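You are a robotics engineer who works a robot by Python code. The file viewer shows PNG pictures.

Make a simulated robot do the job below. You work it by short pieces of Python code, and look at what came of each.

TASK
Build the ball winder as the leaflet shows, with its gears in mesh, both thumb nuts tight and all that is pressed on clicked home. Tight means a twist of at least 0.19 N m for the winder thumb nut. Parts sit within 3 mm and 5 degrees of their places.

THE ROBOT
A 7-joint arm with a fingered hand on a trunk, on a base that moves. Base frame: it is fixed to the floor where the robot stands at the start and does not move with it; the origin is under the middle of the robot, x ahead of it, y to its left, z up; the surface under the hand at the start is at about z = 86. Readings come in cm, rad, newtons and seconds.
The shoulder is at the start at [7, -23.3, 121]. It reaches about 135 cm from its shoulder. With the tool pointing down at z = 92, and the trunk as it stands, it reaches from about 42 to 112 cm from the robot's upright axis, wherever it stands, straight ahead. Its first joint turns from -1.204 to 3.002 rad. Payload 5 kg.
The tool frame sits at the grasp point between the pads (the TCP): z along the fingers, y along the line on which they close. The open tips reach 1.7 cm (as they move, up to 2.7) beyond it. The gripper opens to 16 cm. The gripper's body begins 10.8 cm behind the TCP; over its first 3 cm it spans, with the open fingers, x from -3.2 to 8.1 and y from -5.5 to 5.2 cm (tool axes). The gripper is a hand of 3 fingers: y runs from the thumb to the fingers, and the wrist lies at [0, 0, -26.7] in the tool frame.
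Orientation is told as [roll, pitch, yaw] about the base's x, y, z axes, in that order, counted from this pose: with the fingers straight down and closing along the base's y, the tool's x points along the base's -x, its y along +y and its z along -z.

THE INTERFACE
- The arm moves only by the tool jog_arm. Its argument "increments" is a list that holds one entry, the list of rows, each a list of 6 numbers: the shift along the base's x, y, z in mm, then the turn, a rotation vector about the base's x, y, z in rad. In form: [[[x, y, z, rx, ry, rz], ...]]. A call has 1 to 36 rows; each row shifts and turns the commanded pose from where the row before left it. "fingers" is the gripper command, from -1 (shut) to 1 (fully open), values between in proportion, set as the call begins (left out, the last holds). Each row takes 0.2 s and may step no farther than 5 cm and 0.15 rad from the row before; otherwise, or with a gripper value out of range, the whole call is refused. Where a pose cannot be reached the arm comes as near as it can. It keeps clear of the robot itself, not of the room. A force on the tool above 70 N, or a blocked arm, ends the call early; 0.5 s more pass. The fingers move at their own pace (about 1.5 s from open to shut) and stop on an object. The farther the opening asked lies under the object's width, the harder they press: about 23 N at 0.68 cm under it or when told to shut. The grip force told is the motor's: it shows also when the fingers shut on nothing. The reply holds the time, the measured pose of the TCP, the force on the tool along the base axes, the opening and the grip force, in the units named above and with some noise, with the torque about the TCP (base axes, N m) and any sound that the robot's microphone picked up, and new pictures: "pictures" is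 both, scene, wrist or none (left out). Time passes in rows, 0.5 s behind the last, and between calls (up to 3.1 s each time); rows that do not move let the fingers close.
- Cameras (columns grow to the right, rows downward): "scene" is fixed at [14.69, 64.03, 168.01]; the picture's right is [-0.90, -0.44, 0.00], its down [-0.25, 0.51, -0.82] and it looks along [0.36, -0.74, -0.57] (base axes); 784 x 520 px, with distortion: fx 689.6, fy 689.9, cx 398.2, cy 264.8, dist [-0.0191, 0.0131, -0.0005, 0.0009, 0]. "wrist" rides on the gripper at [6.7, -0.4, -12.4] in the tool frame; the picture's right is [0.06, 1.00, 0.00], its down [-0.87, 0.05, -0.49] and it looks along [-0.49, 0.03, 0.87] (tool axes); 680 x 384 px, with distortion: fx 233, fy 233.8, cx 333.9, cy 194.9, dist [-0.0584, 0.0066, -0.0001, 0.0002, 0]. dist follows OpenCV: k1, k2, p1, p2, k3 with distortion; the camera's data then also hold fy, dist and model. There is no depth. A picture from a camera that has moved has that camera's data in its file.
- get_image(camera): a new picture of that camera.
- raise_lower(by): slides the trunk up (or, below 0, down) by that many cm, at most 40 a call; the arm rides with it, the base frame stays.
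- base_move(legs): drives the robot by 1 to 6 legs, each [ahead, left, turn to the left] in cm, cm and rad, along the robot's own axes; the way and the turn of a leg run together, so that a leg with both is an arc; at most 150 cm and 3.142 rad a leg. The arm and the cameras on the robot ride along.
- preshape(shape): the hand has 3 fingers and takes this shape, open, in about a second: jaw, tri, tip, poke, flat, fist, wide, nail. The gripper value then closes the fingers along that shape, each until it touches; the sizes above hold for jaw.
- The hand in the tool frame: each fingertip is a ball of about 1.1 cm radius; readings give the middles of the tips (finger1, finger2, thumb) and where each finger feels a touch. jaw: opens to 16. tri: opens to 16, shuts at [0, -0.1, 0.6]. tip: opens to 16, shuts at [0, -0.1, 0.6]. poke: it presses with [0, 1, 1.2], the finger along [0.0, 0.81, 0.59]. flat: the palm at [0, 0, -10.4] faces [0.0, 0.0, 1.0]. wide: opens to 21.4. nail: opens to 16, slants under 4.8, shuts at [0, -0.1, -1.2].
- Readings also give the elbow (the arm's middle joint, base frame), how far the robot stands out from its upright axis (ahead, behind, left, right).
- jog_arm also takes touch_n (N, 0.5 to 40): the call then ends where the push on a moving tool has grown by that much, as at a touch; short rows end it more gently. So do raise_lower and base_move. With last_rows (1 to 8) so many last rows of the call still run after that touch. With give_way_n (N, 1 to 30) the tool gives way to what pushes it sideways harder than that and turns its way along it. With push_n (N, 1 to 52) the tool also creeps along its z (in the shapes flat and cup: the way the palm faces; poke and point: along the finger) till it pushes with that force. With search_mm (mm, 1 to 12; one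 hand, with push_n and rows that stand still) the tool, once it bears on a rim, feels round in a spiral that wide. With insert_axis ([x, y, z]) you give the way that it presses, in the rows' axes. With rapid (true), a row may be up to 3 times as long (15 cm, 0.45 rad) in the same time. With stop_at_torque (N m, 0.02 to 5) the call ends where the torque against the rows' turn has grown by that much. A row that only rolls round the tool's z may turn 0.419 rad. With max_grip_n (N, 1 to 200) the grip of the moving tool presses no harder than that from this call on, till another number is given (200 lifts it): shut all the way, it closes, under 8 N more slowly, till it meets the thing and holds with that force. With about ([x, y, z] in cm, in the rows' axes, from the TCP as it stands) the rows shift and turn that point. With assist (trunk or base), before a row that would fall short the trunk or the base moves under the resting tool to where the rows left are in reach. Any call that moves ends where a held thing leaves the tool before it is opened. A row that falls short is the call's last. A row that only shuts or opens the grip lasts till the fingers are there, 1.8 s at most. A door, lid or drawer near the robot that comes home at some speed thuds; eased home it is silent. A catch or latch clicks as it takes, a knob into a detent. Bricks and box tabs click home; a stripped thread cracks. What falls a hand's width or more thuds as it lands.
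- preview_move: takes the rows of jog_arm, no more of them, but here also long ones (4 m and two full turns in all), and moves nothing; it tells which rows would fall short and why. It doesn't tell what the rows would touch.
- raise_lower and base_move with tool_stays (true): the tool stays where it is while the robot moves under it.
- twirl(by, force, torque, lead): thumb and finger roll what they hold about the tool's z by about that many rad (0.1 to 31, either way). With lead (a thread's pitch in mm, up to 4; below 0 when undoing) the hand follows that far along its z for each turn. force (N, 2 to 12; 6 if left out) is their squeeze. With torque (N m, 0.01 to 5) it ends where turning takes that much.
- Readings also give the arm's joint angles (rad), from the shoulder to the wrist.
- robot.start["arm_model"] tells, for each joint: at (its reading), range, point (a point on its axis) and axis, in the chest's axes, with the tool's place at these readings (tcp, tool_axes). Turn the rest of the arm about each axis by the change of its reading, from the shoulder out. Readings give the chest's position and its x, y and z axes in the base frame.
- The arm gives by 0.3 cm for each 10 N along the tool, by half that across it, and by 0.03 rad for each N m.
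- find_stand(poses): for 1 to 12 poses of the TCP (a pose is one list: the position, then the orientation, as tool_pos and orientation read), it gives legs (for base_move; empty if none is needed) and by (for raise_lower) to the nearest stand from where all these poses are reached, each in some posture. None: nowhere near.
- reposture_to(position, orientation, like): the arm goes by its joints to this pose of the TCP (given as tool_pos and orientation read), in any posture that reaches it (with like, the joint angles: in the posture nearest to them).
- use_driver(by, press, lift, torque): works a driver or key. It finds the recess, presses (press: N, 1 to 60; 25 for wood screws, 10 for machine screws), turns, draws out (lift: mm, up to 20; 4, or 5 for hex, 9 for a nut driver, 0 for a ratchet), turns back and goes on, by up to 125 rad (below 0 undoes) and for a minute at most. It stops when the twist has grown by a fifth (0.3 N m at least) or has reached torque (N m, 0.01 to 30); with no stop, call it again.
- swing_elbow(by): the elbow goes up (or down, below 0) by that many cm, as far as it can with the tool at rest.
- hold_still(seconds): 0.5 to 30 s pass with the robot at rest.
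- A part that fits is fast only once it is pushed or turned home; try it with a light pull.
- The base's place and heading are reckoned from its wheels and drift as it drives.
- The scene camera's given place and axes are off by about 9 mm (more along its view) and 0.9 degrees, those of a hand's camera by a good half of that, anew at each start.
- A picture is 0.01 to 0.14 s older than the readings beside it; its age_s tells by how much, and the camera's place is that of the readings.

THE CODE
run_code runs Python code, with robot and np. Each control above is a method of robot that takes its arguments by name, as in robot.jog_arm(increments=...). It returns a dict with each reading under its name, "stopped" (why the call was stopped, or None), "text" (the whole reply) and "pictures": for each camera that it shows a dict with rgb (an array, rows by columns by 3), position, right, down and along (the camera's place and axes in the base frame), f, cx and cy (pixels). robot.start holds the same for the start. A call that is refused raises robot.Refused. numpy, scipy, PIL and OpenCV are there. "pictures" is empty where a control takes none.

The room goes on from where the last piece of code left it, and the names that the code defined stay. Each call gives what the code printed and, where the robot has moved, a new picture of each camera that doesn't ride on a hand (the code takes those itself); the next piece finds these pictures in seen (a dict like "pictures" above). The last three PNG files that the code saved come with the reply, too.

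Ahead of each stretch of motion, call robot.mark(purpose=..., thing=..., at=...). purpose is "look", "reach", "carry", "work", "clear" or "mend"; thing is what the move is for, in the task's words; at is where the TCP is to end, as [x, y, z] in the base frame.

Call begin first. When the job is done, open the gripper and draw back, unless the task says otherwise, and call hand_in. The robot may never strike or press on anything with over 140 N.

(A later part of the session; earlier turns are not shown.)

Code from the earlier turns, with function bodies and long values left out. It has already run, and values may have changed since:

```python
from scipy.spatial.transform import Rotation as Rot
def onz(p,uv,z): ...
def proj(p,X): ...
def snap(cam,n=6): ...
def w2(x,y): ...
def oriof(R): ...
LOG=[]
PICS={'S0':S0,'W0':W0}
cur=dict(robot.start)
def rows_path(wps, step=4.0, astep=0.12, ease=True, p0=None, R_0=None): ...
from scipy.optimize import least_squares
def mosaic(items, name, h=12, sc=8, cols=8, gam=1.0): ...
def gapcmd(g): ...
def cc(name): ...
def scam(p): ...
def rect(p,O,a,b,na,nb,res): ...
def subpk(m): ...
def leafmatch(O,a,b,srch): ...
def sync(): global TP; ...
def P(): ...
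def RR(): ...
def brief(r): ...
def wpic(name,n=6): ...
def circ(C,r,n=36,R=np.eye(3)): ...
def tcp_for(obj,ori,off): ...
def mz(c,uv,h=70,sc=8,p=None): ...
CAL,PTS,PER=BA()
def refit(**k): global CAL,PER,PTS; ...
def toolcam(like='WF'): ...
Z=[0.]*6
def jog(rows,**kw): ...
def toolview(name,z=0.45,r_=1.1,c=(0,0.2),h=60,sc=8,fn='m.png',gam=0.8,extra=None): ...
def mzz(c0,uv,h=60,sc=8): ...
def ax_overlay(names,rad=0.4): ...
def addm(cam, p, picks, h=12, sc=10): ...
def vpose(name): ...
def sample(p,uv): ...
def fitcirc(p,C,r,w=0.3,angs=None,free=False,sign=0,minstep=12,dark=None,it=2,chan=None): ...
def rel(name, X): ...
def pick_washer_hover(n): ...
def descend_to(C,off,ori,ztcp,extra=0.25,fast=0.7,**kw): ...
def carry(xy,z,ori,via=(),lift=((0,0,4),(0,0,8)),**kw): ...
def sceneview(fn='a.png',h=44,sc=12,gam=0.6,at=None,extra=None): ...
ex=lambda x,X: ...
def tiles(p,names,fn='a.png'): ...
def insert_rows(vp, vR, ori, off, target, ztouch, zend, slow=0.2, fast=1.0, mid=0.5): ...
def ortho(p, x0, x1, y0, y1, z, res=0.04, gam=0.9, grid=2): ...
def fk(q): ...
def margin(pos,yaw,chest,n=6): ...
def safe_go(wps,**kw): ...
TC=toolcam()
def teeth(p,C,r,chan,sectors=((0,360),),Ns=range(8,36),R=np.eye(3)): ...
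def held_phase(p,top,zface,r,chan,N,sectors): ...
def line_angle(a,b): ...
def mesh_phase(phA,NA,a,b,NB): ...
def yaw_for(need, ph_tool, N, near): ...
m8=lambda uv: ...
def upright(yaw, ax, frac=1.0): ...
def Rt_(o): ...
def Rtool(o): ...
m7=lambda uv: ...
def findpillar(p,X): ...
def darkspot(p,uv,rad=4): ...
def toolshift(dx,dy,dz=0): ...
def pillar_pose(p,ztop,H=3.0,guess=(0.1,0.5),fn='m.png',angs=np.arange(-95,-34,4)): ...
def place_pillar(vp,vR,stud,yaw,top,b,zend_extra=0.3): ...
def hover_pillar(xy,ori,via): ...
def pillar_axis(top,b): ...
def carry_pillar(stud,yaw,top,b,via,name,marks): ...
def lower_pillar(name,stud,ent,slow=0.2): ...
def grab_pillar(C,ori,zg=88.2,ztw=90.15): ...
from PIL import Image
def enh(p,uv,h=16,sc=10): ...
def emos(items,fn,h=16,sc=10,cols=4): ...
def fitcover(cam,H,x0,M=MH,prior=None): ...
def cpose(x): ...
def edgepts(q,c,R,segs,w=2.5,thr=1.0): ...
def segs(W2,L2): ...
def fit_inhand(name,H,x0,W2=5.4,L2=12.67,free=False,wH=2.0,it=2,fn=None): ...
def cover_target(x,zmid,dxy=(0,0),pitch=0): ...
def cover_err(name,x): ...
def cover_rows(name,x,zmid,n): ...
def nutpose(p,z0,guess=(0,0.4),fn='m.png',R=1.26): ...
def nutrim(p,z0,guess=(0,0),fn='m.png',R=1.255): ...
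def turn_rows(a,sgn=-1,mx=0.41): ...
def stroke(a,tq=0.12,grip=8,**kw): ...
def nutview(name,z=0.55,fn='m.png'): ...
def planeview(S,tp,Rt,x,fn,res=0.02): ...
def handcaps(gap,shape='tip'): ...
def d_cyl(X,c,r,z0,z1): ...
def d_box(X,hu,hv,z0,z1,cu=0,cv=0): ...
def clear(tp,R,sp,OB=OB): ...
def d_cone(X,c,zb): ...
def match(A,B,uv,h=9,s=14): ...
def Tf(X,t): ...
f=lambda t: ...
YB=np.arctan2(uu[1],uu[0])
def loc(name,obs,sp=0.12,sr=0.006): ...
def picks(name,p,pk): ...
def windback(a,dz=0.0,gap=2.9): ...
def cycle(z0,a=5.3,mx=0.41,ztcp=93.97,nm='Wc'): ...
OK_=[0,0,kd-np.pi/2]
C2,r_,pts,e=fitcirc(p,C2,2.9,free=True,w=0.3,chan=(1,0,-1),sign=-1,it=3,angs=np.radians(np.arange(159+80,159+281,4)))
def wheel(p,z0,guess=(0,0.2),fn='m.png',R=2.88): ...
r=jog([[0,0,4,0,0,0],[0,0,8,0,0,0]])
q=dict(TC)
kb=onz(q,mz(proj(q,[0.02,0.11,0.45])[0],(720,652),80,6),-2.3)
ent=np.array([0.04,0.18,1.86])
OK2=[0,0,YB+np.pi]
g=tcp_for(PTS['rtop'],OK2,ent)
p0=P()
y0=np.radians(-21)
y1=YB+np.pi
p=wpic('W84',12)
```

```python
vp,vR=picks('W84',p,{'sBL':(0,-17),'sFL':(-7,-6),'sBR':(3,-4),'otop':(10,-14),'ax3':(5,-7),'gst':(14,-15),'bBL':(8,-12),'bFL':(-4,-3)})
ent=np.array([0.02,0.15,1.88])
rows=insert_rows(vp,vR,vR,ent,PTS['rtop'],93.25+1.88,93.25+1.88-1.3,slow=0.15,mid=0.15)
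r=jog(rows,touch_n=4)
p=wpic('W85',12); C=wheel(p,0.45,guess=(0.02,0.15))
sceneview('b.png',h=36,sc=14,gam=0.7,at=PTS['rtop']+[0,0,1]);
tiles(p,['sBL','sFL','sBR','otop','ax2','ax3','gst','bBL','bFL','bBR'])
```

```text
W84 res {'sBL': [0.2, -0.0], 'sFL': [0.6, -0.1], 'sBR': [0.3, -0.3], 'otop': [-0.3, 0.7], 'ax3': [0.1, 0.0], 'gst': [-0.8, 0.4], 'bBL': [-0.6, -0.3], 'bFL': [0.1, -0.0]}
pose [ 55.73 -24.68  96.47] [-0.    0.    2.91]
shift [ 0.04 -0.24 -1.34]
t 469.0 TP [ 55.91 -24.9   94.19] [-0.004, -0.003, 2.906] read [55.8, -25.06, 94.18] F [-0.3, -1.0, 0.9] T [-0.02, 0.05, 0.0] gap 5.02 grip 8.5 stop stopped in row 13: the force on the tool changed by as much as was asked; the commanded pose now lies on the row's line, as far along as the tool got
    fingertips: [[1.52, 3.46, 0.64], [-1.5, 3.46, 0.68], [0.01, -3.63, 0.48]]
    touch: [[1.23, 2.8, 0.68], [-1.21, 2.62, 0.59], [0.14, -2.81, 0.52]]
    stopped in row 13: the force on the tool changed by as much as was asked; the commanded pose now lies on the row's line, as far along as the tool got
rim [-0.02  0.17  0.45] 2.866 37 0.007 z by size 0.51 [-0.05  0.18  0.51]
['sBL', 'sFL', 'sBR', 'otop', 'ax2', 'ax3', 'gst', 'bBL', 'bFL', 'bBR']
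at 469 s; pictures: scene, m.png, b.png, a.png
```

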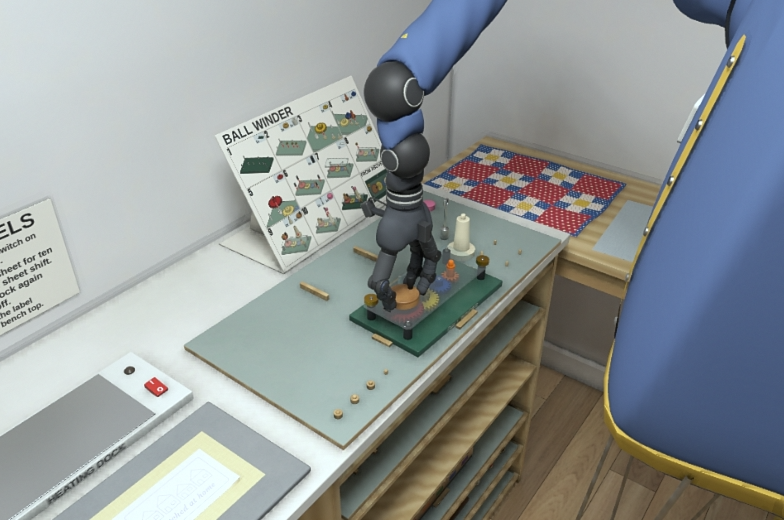

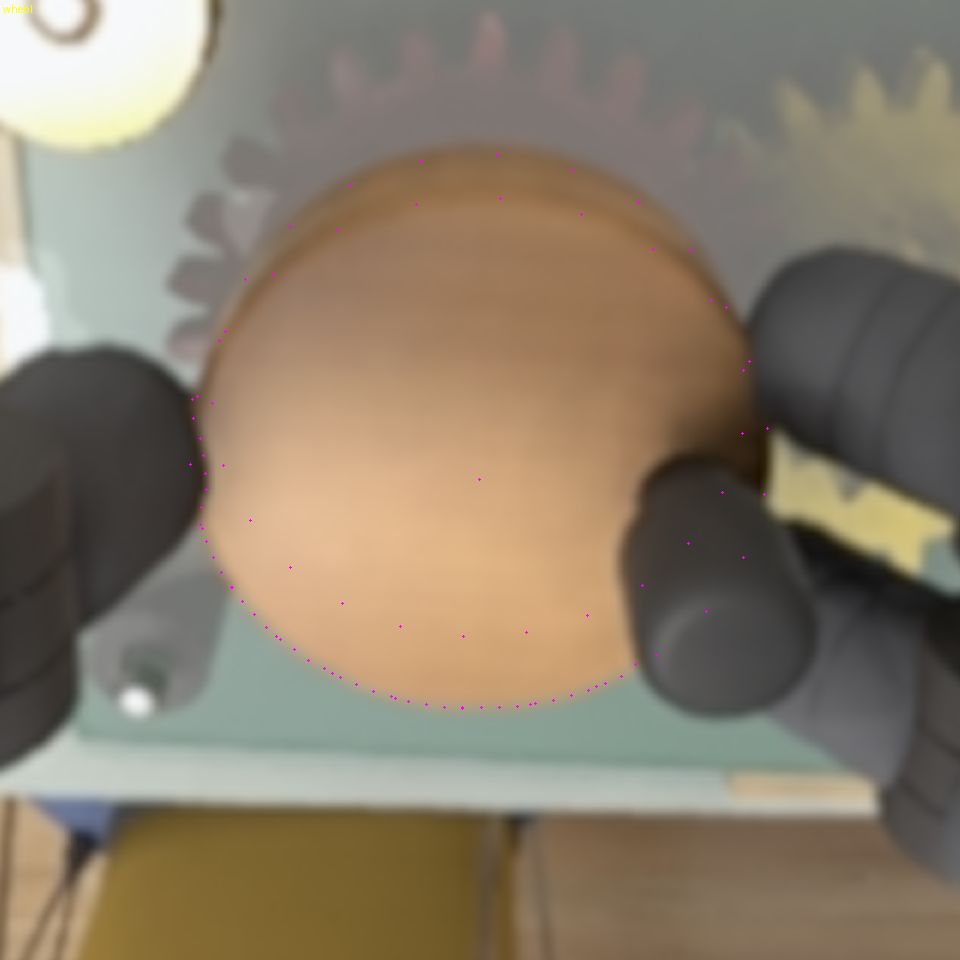

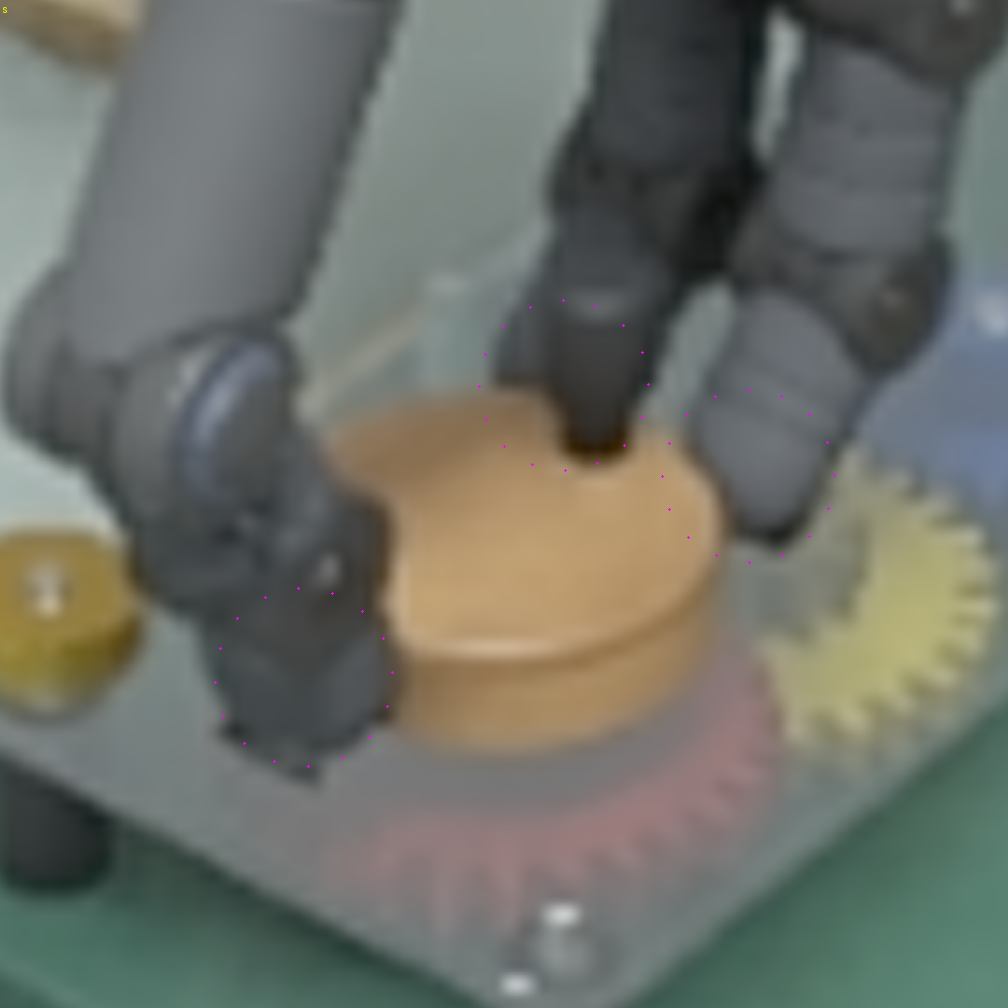

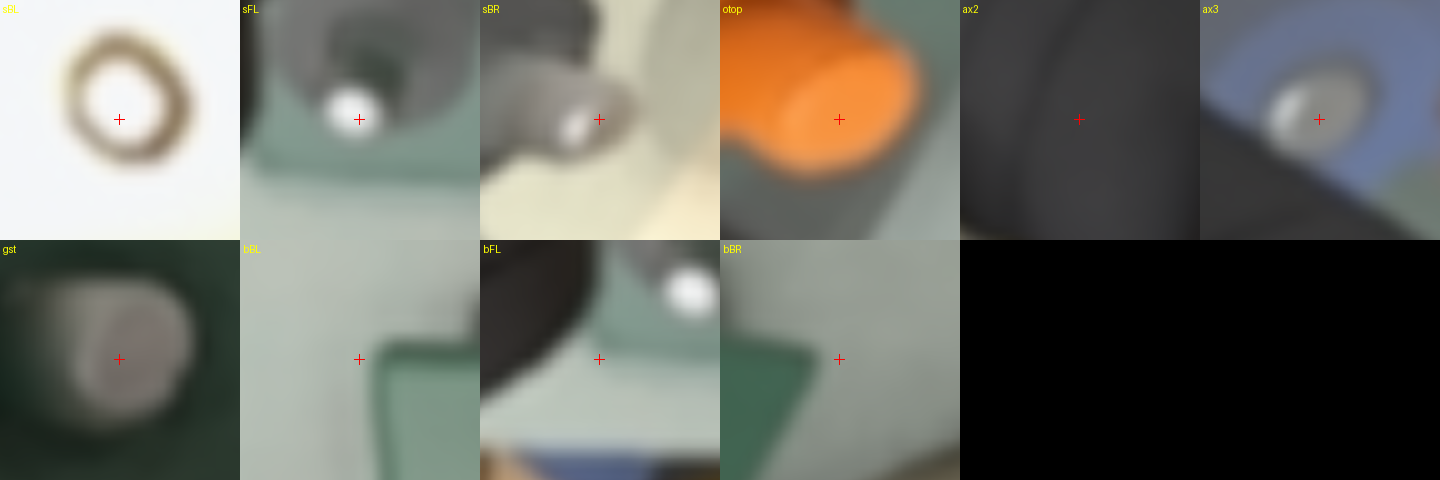

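```python
robot.mark(purpose='work',thing='crank wheel',at=[float(P()[0]),float(P()[1]),94.0])
r=jog([Z]*8,fingers=-1,max_grip_n=20,push_n=20)
print(r['text'])
p=wpic('W86',12); C=wheel(p,0.45,guess=(0.02,0.15))
```

```text
t 471.2 TP [ 55.95 -24.82  93.33] [-0.003, 0.0, 2.91] read [55.74, -24.88, 93.3] F [-0.2, 2.2, 17.2] T [-0.01, -0.06, -0.02] gap 1.88 grip 20.2 stop None
    mean force: [-1.36, 0.03, 11.94]
    fingertips: [[1.48, 1.32, 0.17], [-1.48, 0.69, 0.11], [0.02, -1.1, 0.03]]
    touch: [-, -, [0.01, -0.17, 0.11]]
clock: 471.2
tool_pos: [55.74, -24.88, 93.3]
orientation: [-0.003, 0.001, 2.912]
contact_force: [-0.2, 2.2, 17.2]
mean force: [-1.36, 0.03, 11.94]
torque: [-0.01, -0.06, -0.02]
finger_gap: 1.88
grasp_force: 20.2
shape: jaw
fingertips: [[1.48, 1.32, 0.17], [-1.48, 0.69, 0.11], [0.02, -1.1, 0.03]]
touch: [-, -, [0.01, -0.17, 0.11]]
joint angles: [1.621, 0.801, -2.157, 2.155, -1.082, -0.267, -1.632]
elbow: [48.53, -61.6, 149.52]
joints allow a turn about the tool's z of: [4.712, -1.396]
trunk travel left (down, up): [-88.6, 5.4]
robot x, y, heading: [-0.21, -0.41, 0.002]
stands out: [65.2, 28.0, 28.0, 71.6]
chest position: [0.36, -0.57, 149.66]
chest axes: [[1.0, 0.0001, -0.0032], [-0.0001, 1.0, 0.0039], [0.0032, -0.0039, 1.0]]
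rim [-2.32 -0.15  0.45] 0.184 53 0.009 z by size 178.12 [-134.35    2.32  178.12]
at 472 s; pictures: scene, m.png
```

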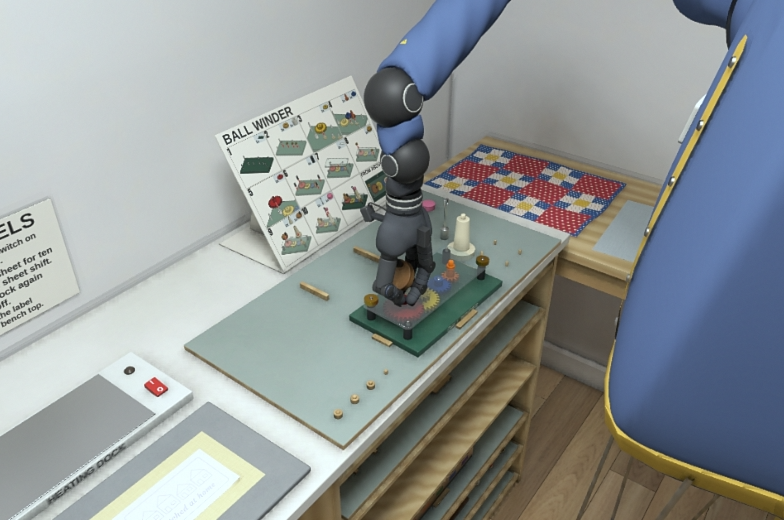

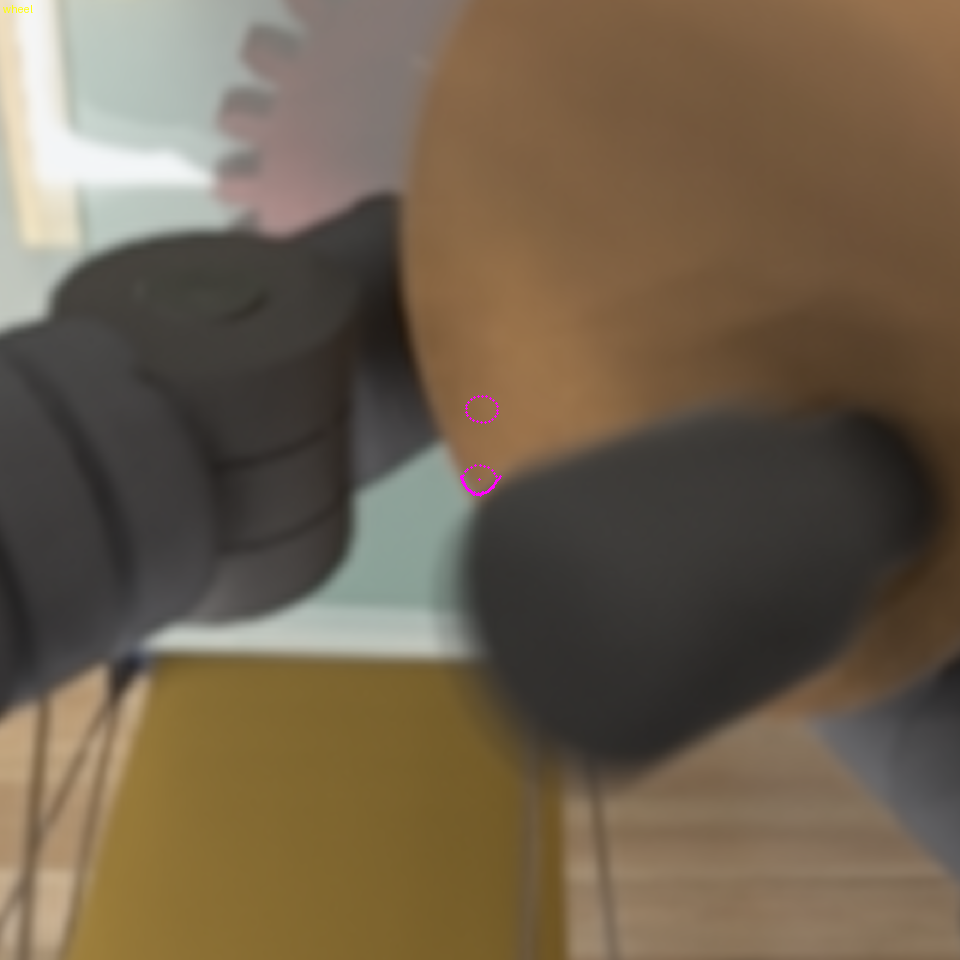

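```python
p=wpic('W87',6)
Image.fromarray(np.clip(255*(np.clip(p['rgb'],0,255)/255)**0.7,0,255).astype(np.uint8)).resize((1360,768),Image.BICUBIC).save('a.png')
S=sceneview('b.png',h=40,sc=13,gam=0.6,at=PTS['rtop']+[0,0,3]); PICS['S6']=S
a=robot.get_image(camera='wrist'); b_=robot.get_image(camera='wrist'); print(a['clock'] if 'clock' in a else a.keys(), b_.get('clock'))
```

```text
dict_keys(['stopped', 'text', 'taken', 'pictures']) None
at 472 s; pictures: a.png, b.png
```

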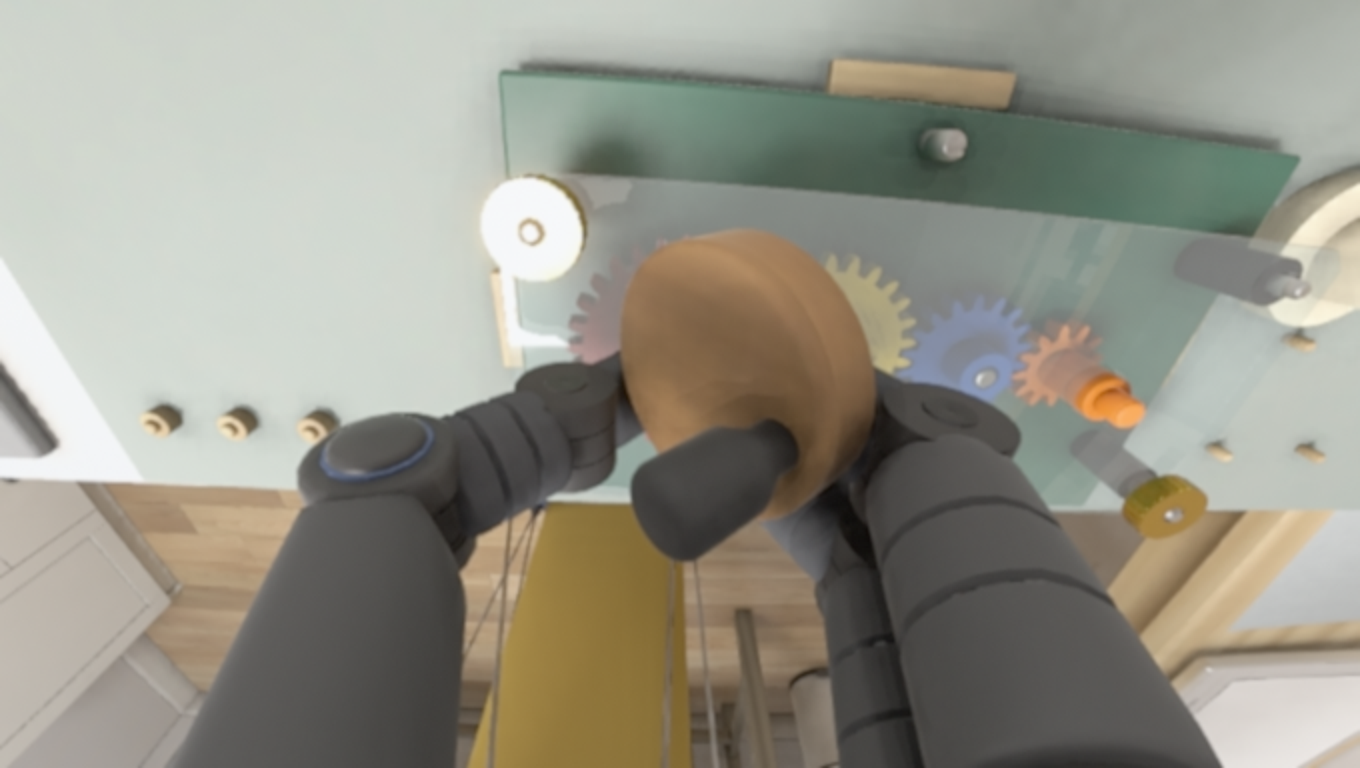

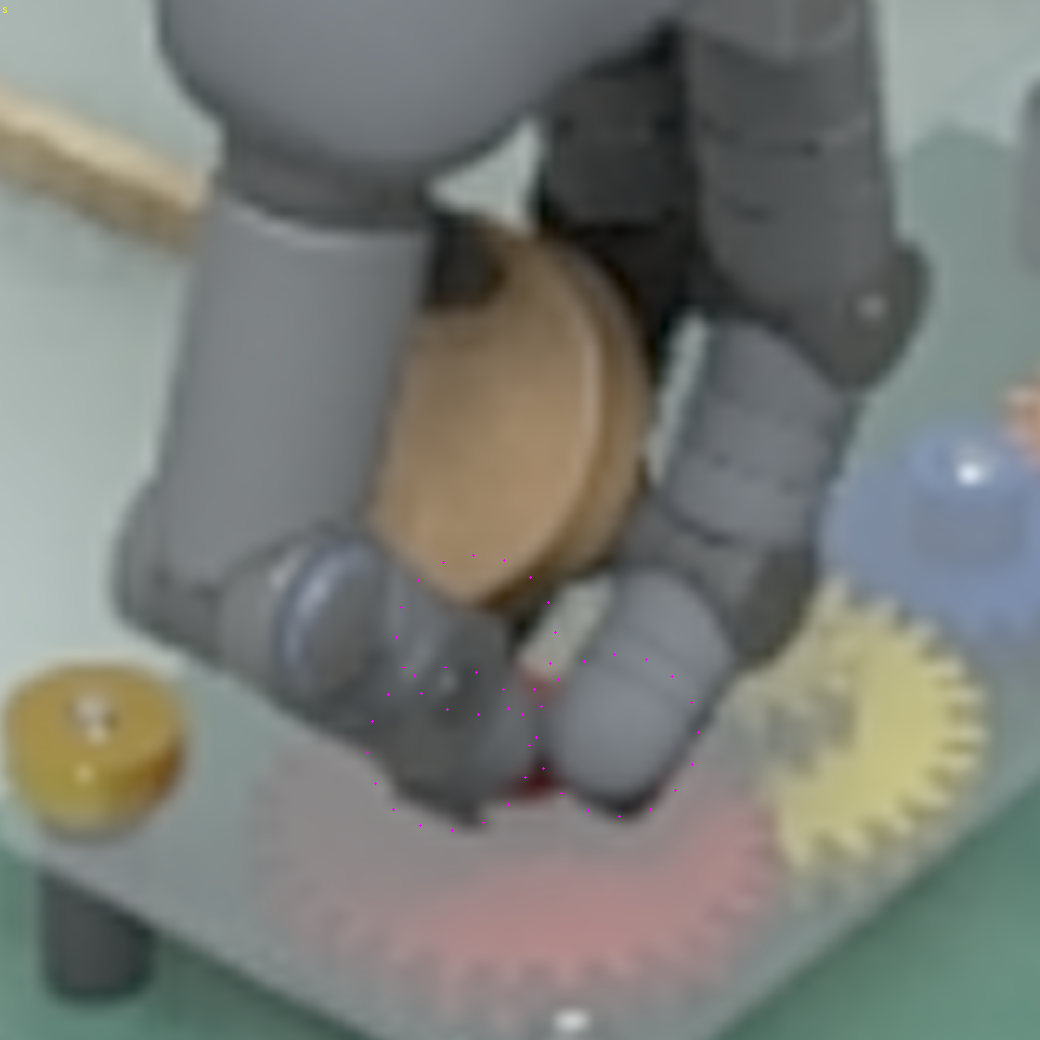

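```python
vp,vR=vpose('W87'); q=dict(TC); q['rgb']=p['rgb']; S=PICS['S6']; c0=proj(S,PTS['rtop']+[0,0,3])[0]
topw=[w2(*v) for v in [(622,335),(638,272),(680,240),(627,380),(650,440),(735,253),(782,292),(812,360),(816,420)]]
botw=[w2(*v) for v in [(790,240),(825,266),(862,330),(875,390),(860,460),(820,498)]]
tops=[mz(c0,v,40,13) for v in [(597,360),(592,470),(545,557),(470,600),(420,572),(380,512),(560,268)]]
bots=[mz(c0,v,40,13) for v in [(652,420),(640,500),(590,567),(620,290)]]
ang=np.linspace(0,2*np.pi,240)
def wc(x,h):
    R=Rot.from_euler('xyz',[x[3],x[4],0]).as_matrix(); return x[:3]+np.stack([2.88*np.cos(ang),2.88*np.sin(ang),h+0*ang],1)@R.T,R
def f(x):
    e=[]; T,R=wc(x,0.1); B,_=wc(x,1.3)
    for cam,pts,X,w in [(q,topw,T,1),(q,botw,B,1),(S,tops,vp+T@vR.T,2),(S,bots,vp+B@vR.T,2)]:
        U=proj(cam,X); e+=[w*np.linalg.norm(U-np.array(u),axis=1).min() for u in pts]
    kb=x[:3]+R@np.array([1.93*np.cos(x[5]),1.93*np.sin(x[5]),0]); kt=kb+R@np.array([0,0,-2.75])
    e+=list((proj(q,kb)[0]-w2(772,449))*0.5)+list((proj(q,kt)[0]-w2(668,515))*0.5)
    return np.array(e)
s=least_squares(f,[1,0,-3.5,-0.9,0,np.pi/2],loss='soft_l1'); xw=s.x; T,R=wc(xw,0); B,_=wc(xw,1.4)
print(np.round(xw[:3],2),np.degrees(xw[3:]),'axis(down)',R[:,2],np.round(s.fun,1))
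print('lowest',B[np.argmax(B[:,2])],T[np.argmax(T[:,2])],'com',xw[:3]+R@[0,0.25,0.5])
mosaic([(q,np.array(w2(740,380)),'w',np.vstack([proj(q,T[::4]),proj(q,B[::4])]))],'a.png',h=110,sc=4,gam=0.7)
mosaic([(S,c0,'s',np.vstack([proj(S,vp+T[::6]@vR.T),proj(S,vp+B[::6]@vR.T)]))],'b.png',h=40,sc=11,gam=0.6)
```

```text
[ 2.16  0.62 -3.81] [-52.47   3.14  90.31] axis(down) [0.03 0.79 0.61] [ 1.   0.6  0.5  0.8  0.4  1.3  0.3  3.   7.   2.4  2.8  1.2  0.9  0.4  0.3  0.4  0.7  1.4  0.2  6.4 15.4  0.6  1.8  2.8  1.8  1.3  0.5 -0.6 -6.8
  0.6]
lowest [ 2.16 -0.02 -0.67] [ 2.11 -1.13 -1.52] com [ 2.17  1.17 -3.7 ]
at 472 s; pictures: a.png, b.png
```

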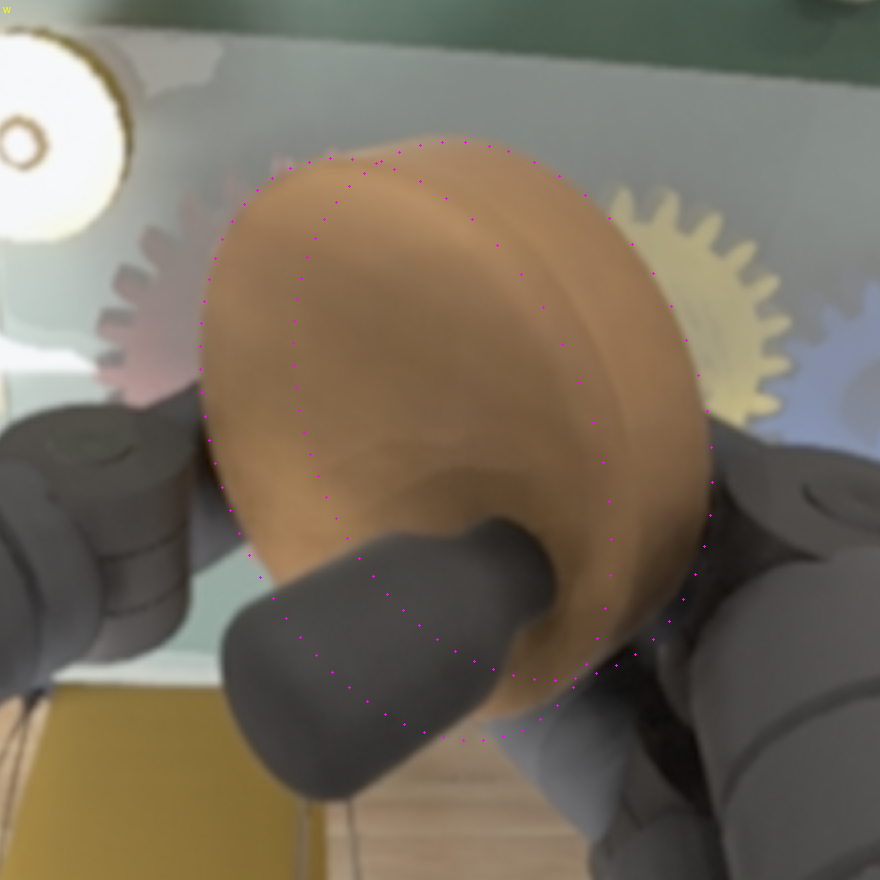

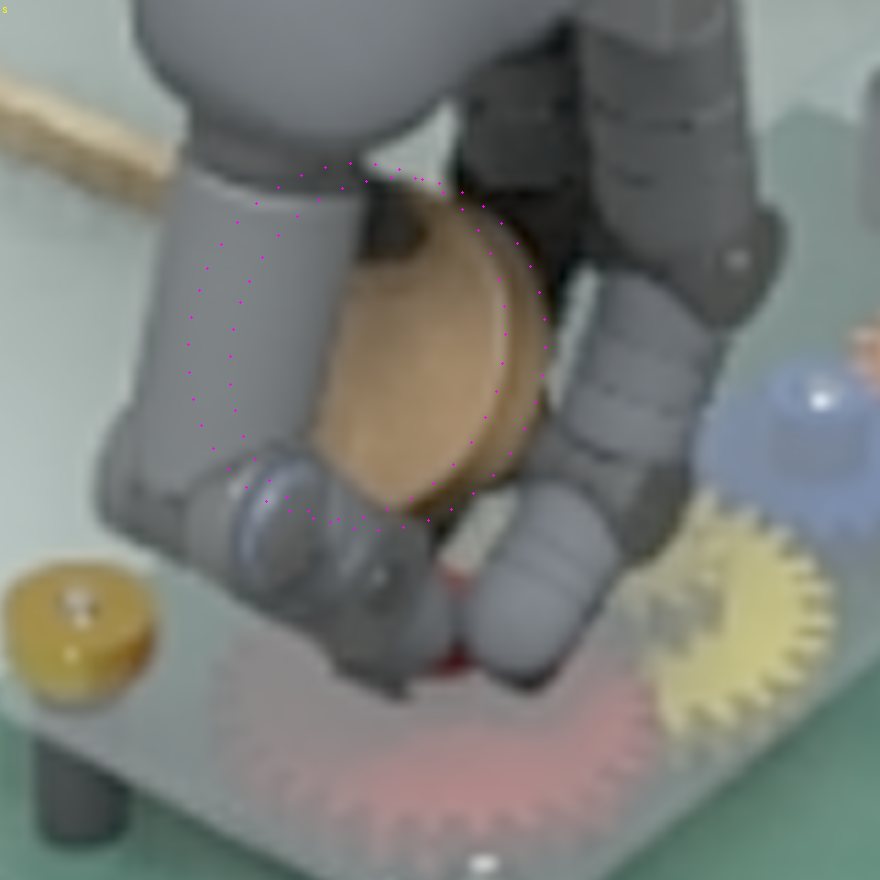

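```python
robot.mark(purpose='mend',thing='crank wheel',at=[65.0,-10.5,89.3])
k=RR()[:,1].copy(); k[2]=0; k/=np.linalg.norm(k)
rows=[[0,0,dz,*(k*a)] for dz,a in [(1,0.03),(1.5,0.06),(2,0.08),(3,0.09),(5,0.08),(7,0.05),(5,0.01)]]
ab=list(RR()@np.array([-1.5,0.7,1.4]))
print(robot.preview_move(increments=[rows])['text'][:200])
r=jog(rows,about=[float(v) for v in ab])
p=wpic('W88',6)
Image.fromarray(np.clip(255*(np.clip(p['rgb'],0,255)/255)**0.7,0,255).astype(np.uint8)).resize((1360,768),Image.BICUBIC).save('a.png')
S=sceneview('b.png',h=50,sc=10,gam=0.6,at=PTS['rtop']+[0,0,3]); PICS['S7']=S
```

```text
every row is in reach
fingertips at the last pose, as now bent (base frame): [[57.0, -26.1, 95.6], [54.4, -25.4, 94.3], [56.0, -24.1, 95.2]]
t 473.9 TP [ 55.55 -24.81  94.34] [-0.002, 0.314, 2.91] read [55.25, -25.01, 94.3] F [-0.6, -0.7, 0.9] T [0.01, 0.0, 0.03] gap 0.04 grip 5.0 stop stopped in row 7: the held thing left the tool; the commanded pose is now the measured one
    fingertips: [[1.49, 0.75, 0.57], [-1.49, 0.52, 0.43], [0.06, -0.83, 0.31]]
    stopped in row 7: the held thing left the tool; the commanded pose is now the measured one
at 475 s; pictures: scene, a.png, b.png
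```

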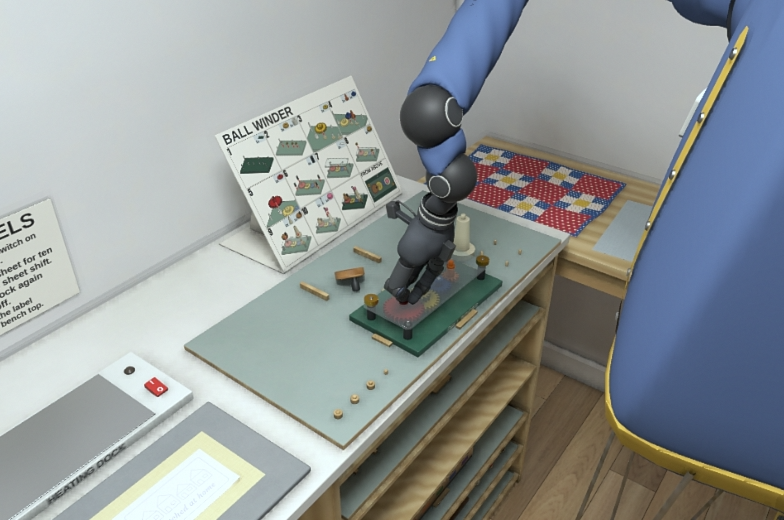

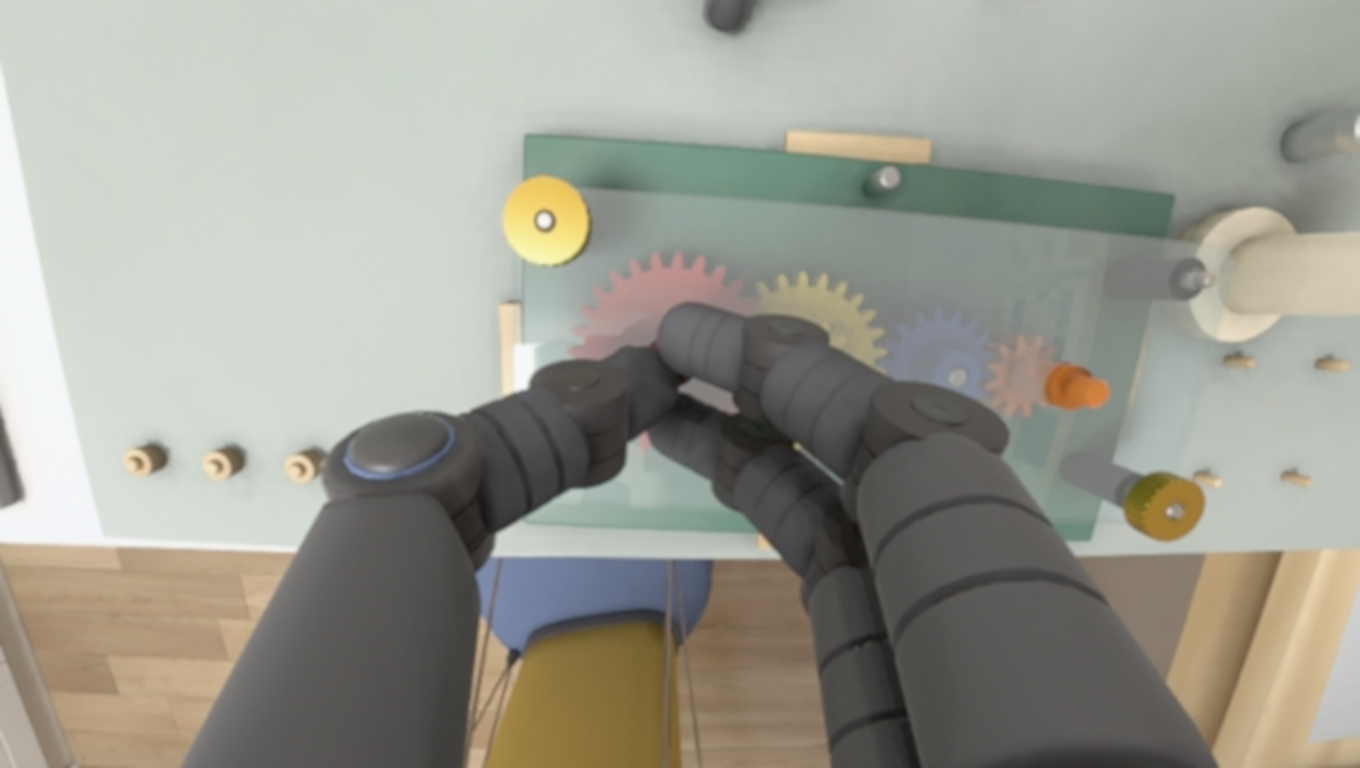

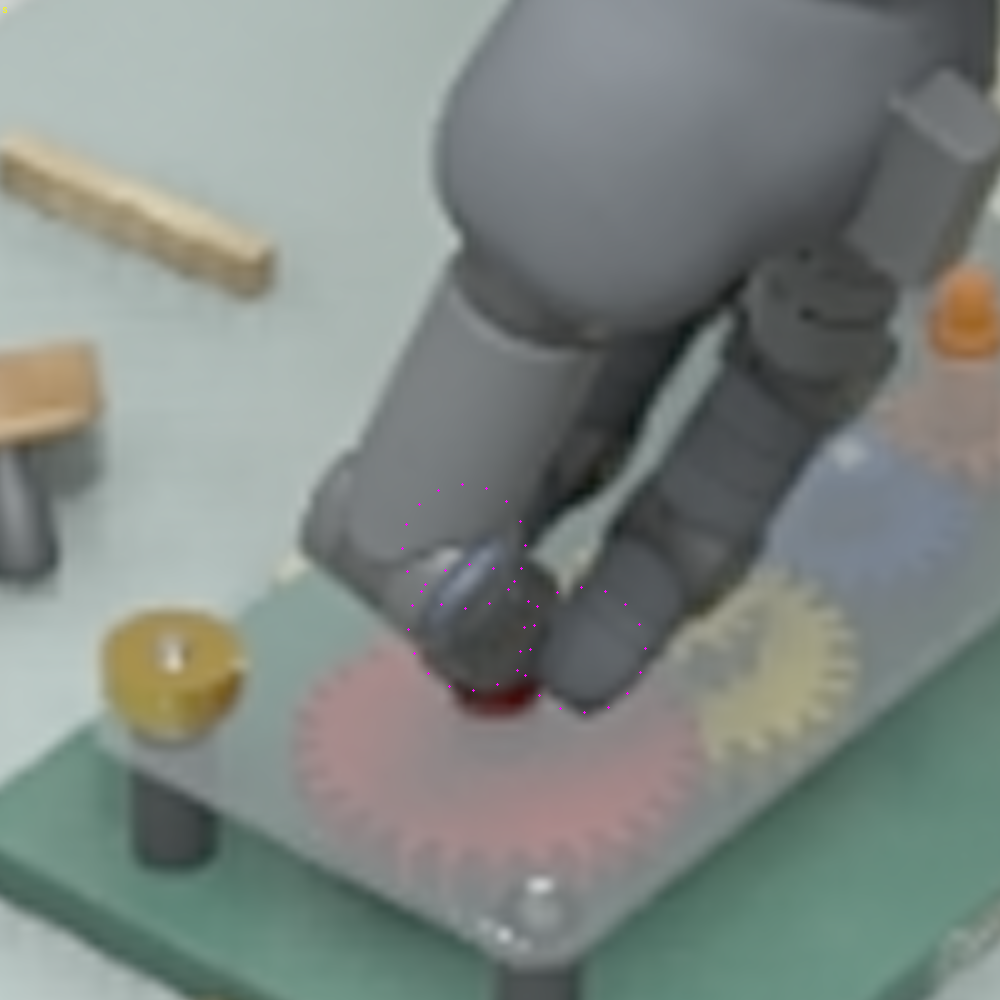

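```python
print(LOG[-1]['text'][-400:])
S=scam(snap('scene',16)); PICS['S8']=S
c0=np.array([349.,279.]); mosaic([(S,c0,'s')],'a.png',h=28,sc=18,gam=0.8); print(onz(S,c0,89))
q=cc('W88'); print(onz(q,np.array(w2(728,10)),87.9))
Image.fromarray(np.clip(S['rgb'],0,255).astype(np.uint8)).crop((170,170,570,460)).resize((1200,870),Image.BICUBIC).save('b.png')
```

```text
7.82]
joints allow a turn about the tool's z of: [4.538, -1.571]
trunk travel left (down, up): [-88.7, 5.3]
robot x, y, heading: [-0.21, -0.41, 0.002]
stands out: [59.4, 28.0, 28.0, 71.0]
chest position: [0.56, -0.55, 150.1]
chest axes: [[1.0, 0.0001, -0.0039], [-0.0001, 1.0, 0.0041], [0.0039, -0.0041, 1.0]]
stopped in row 7: the held thing left the tool; the commanded pose is now the measured one
[ 69.98 -30.54  89.  ]
[ 68.3  -29.65  87.9 ]
at 475 s; pictures: a.png, b.png
```

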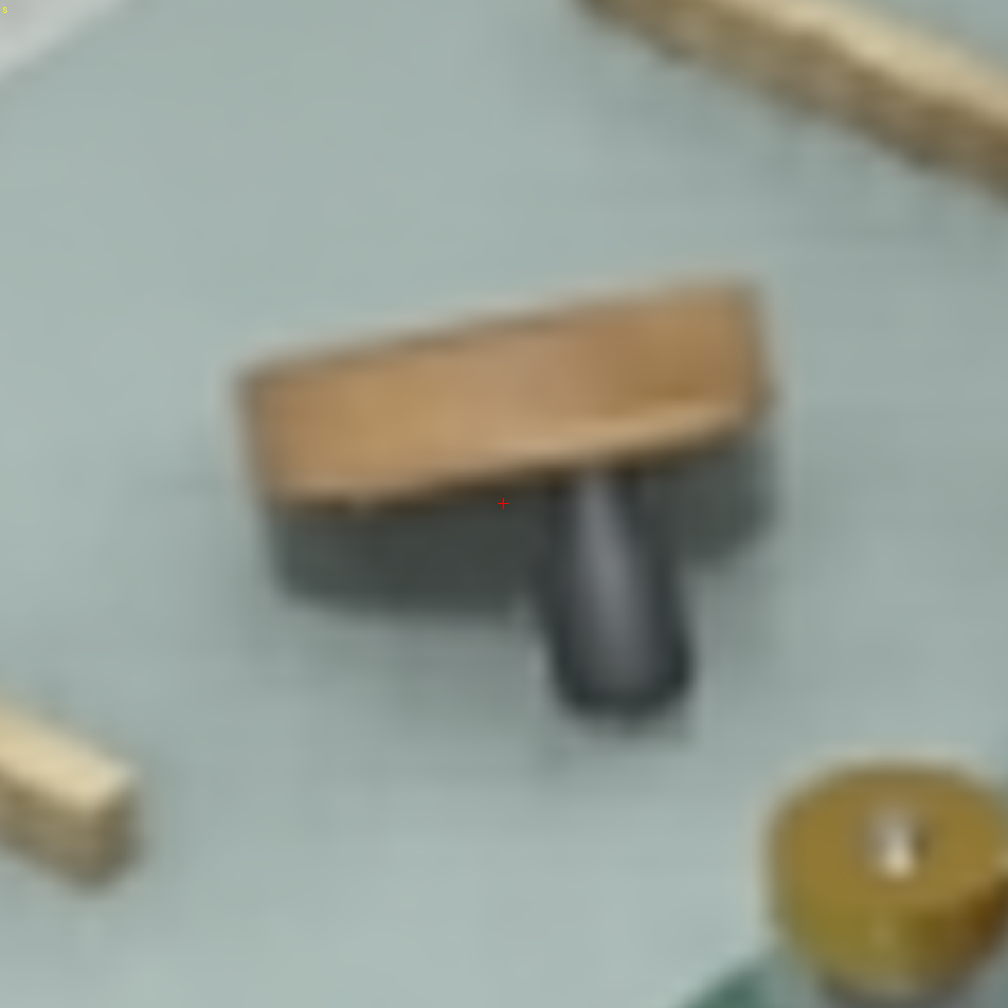

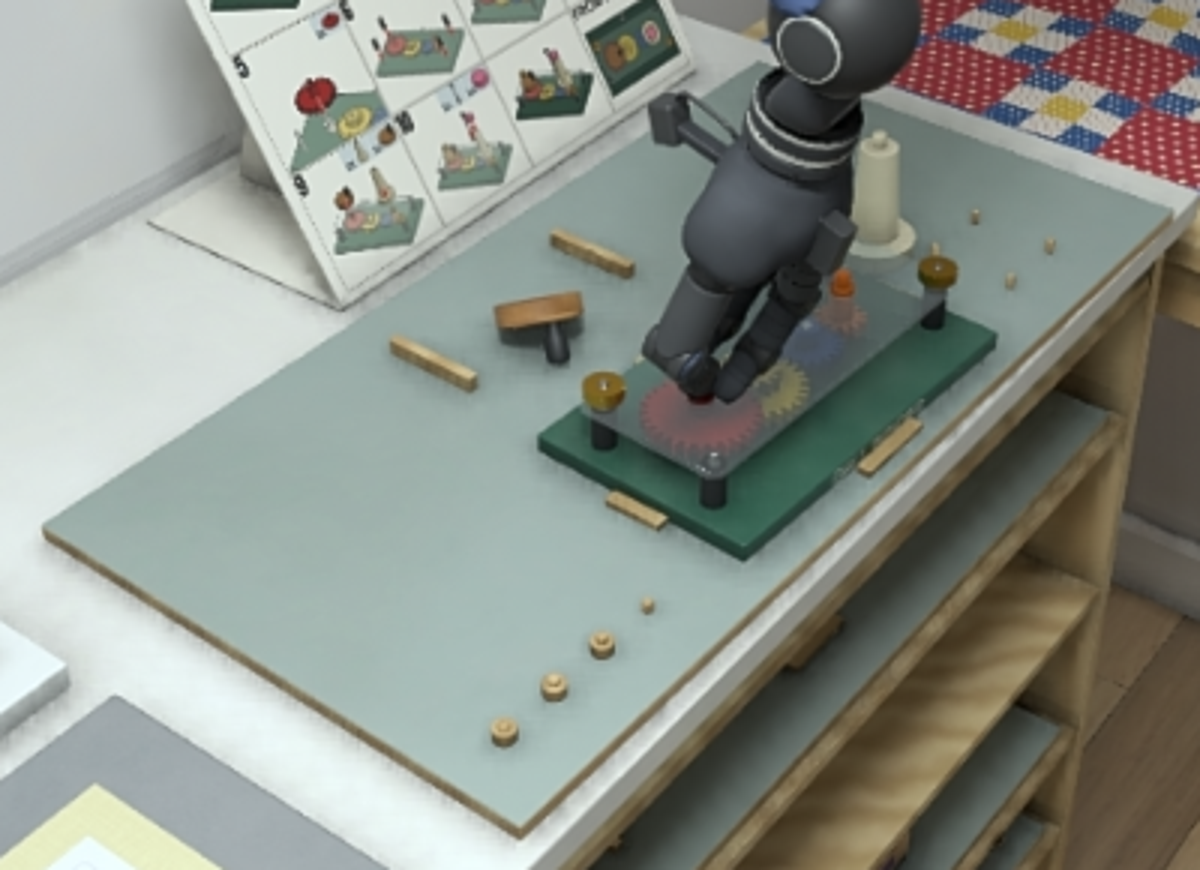

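```python
ZT=87.2
def crank_frame(x):
    # x: low rim x,y, heading, elevation ; returns top-face centre, t (up the slope), m (knob direction), lateral
    h=np.array([np.cos(x[2]),np.sin(x[2]),0]); t=h*np.cos(x[3])+np.array([0,0,np.sin(x[3])]); m=h*np.sin(x[3])-np.array([0,0,np.cos(x[3])]); l=np.cross(t,m)
    return np.array([x[0],x[1],ZT-0.04])+2.88*t,t,m,l
def crank_pts(x):
    c,t,m,l=crank_frame(x); ring=2.88*(np.cos(ang)[:,None]*t+np.sin(ang)[:,None]*l)
    return c+ring,c-1.4*m+ring,c+1.93*t,c+1.93*t+2.7*m
S=PICS['S8']; c0=np.array([349.,279.])
tp_=[mz(c0,v,28,18) for v in [(272,498),(360,510),(500,480),(640,455),(768,405)]]; bp_=[mz(c0,v,28,18) for v in [(238,378),(400,335),(560,306),(752,285)]]
def f(x):
    T,B,kb,kt=crank_pts(x); e=[np.linalg.norm(proj(S,T)-u,axis=1).min() for u in tp_]+[np.linalg.norm(proj(S,B)-u,axis=1).min() for u in bp_]
    e+=list(proj(S,kt)[0]-mz(c0,(625,712),28,18))+list(0.5*(proj(S,kb)[0]-mz(c0,(590,462),28,18)))+list(0.3*(proj(cc('W88'),kt)[0]-w2(727,14)))+[(x[3]-np.radians(33))*20]
    return np.array(e)
s=least_squares(f,[71.7,-34,2.2,0.58],loss='soft_l1'); XC=s.x; print(XC[:2],np.degrees(XC[2:]),np.round(s.fun,1))
T,B,kb,kt=crank_pts(XC); c,t,m,l=crank_frame(XC); print(c,kt)
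mosaic([(S,c0,'s',np.vstack([proj(S,T[::8]),proj(S,B[::8]),proj(S,np.array([kb,kt]))]))],'a.png',h=28,sc=14,gam=0.8)
def pick_pose(x,zball=0.7):
    c,t,m,l=crank_frame(x); R=np.stack([-t,np.cross(m,-t),m],1); return c-(1.4-zball)*m-R@np.array([0,0.18,0.56]),R
gp,Rp=pick_pose(XC); print(gp,np.degrees(oriof(Rp)),np.degrees(np.arctan2(Rp[1,1],Rp[0,1])))
def tilt_pose(head,el):
    z=np.array([np.cos(head)*np.sin(el),np.sin(head)*np.sin(el),-np.cos(el)]); x_=np.array([np.cos(head)*np.cos(el),np.sin(head)*np.cos(el),np.sin(el)]); return np.stack([x_,np.cross(z,x_),z],1)
hov=gp-5*Rp[:,2]
for hd in (0,-30,-53,20):
    Rf=tilt_pose(np.radians(hd),np.radians(62))
    wps=[(P()+[1,0,4.5],[0,0,np.radians(160)]),(hov+[-3,0,4],Rp),(hov,Rp),(gp,Rp),(gp+[0,0,6],Rp),(np.array([70,-12,93.]),Rf),(np.array([70,-12,91.]),Rf)]
    rows=rows_path(wps,step=10,astep=0.25); print(hd,len(rows),robot.preview_move(increments=[rows])['text'][:330].replace('\n',' | '))
```

```text
[ 72.21 -33.44] [136.91  32.18] [ 0.2  0.3  0.1  0.2  0.1  0.2  0.1  0.2  0.  -0.5 -0.3 -0.6 -0.   0.   0.9 -0.3]
[ 70.43 -31.78  88.69] [ 68.18 -29.68  87.44]
[ 71.04 -32.1   89.76] [  0.   -32.18 136.91] -133.0861713624602
0 15 every row is in reach | fingertips at the last pose, as now bent (base frame): [[70.9, -12.9, 91.9], [69.5, -12.7, 89.3], [70.1, -11.4, 90.7]]
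-30 14 would fall short: row 13, 14 (row 13: joint 3, 5 at its end (1 is at the shoulder); short by 1.4 cm and 0.14 rad; another posture of the arm reaches the last pose; with assist the robot looks for a place from which the rows are in reach) | fingertips at the last pose, as now bent (base frame): [[70.5, -13.3, 92.0], [69.4, -12.5, 8
-53 14 would fall short: row 13, 14 (row 13: joint 3, 5 at its end (1 is at the shoulder); short by 1.4 cm and 0.14 rad; the last pose is in reach with the trunk moved by -25.0 cm; with assist the robot looks for a place from which the rows are in reach) | fingertips at the last pose, as now bent (base frame): [[70.0, -13.5, 92.0], [69.3
20 15 would fall short: row 14, 15 (row 14: joint 3, 7 at its end (1 is at the shoulder); short by 1.4 cm and 0.157 rad; another posture of the arm reaches the last pose; with assist the robot looks for a place from which the rows are in reach) | fingertips at the last pose, as now bent (base frame): [[71.1, -12.5, 92.0], [69.7, -12.7,
at 475 s; pictures: scene, a.png
```

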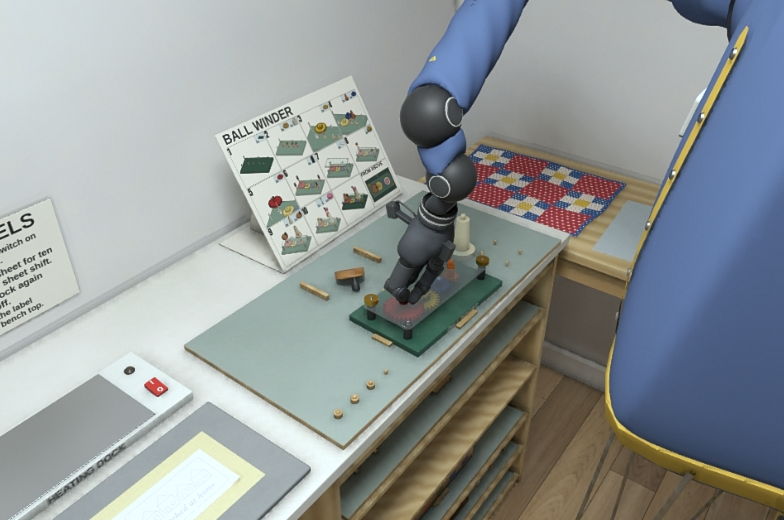

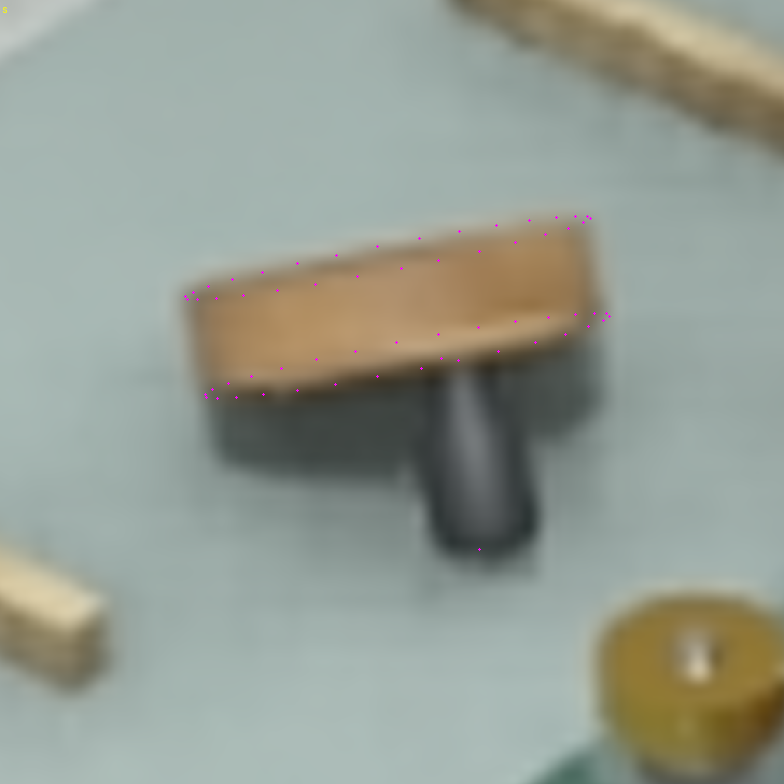

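```python
gp,Rp=pick_pose(XC,0.45); hov=gp-5*Rp[:,2]
robot.mark(purpose='mend',thing='crank wheel',at=[float(v) for v in gp])
safe_go([(P()+[0.5,0,4.0],None),(np.array([66,-30.5,100.0]),[0,0,np.radians(150)]),(hov-1.5*Rp[:,2],Rp),(hov,Rp)],fingers=gapcmd(7.0),max_grip_n=200,astep=0.13)
p=wpic('Wh',12); q=dict(TC); q['rgb']=p['rgb']
vp,vR=vpose('Wh'); T,B,kb,kt=crank_pts(XC)
mosaic([(p,proj(p,B.mean(0))[0],'crank',np.vstack([proj(p,T[::8]),proj(p,B[::8]),proj(p,np.array([kt,B.mean(0)]))]))],'m.png',h=75,sc=6,gam=0.8)
Image.fromarray(np.clip(p['rgb'],0,255).astype(np.uint8)).resize((1360,768),Image.BICUBIC).save('a.png')
```

```text
t 478.1 TP [ 73.1  -33.91  94.2 ] [0.0, -0.567, 2.392] read [72.8, -33.98, 94.0] F [0.1, 0.8, -0.4] T [0.01, 0.01, -0.01] gap 6.93 grip 0.2 stop None
    fingertips: [[1.46, 4.52, 0.44], [-1.49, 4.46, 0.58], [0.1, -4.77, 0.46]]
at 478 s; pictures: scene, m.png, a.png
```

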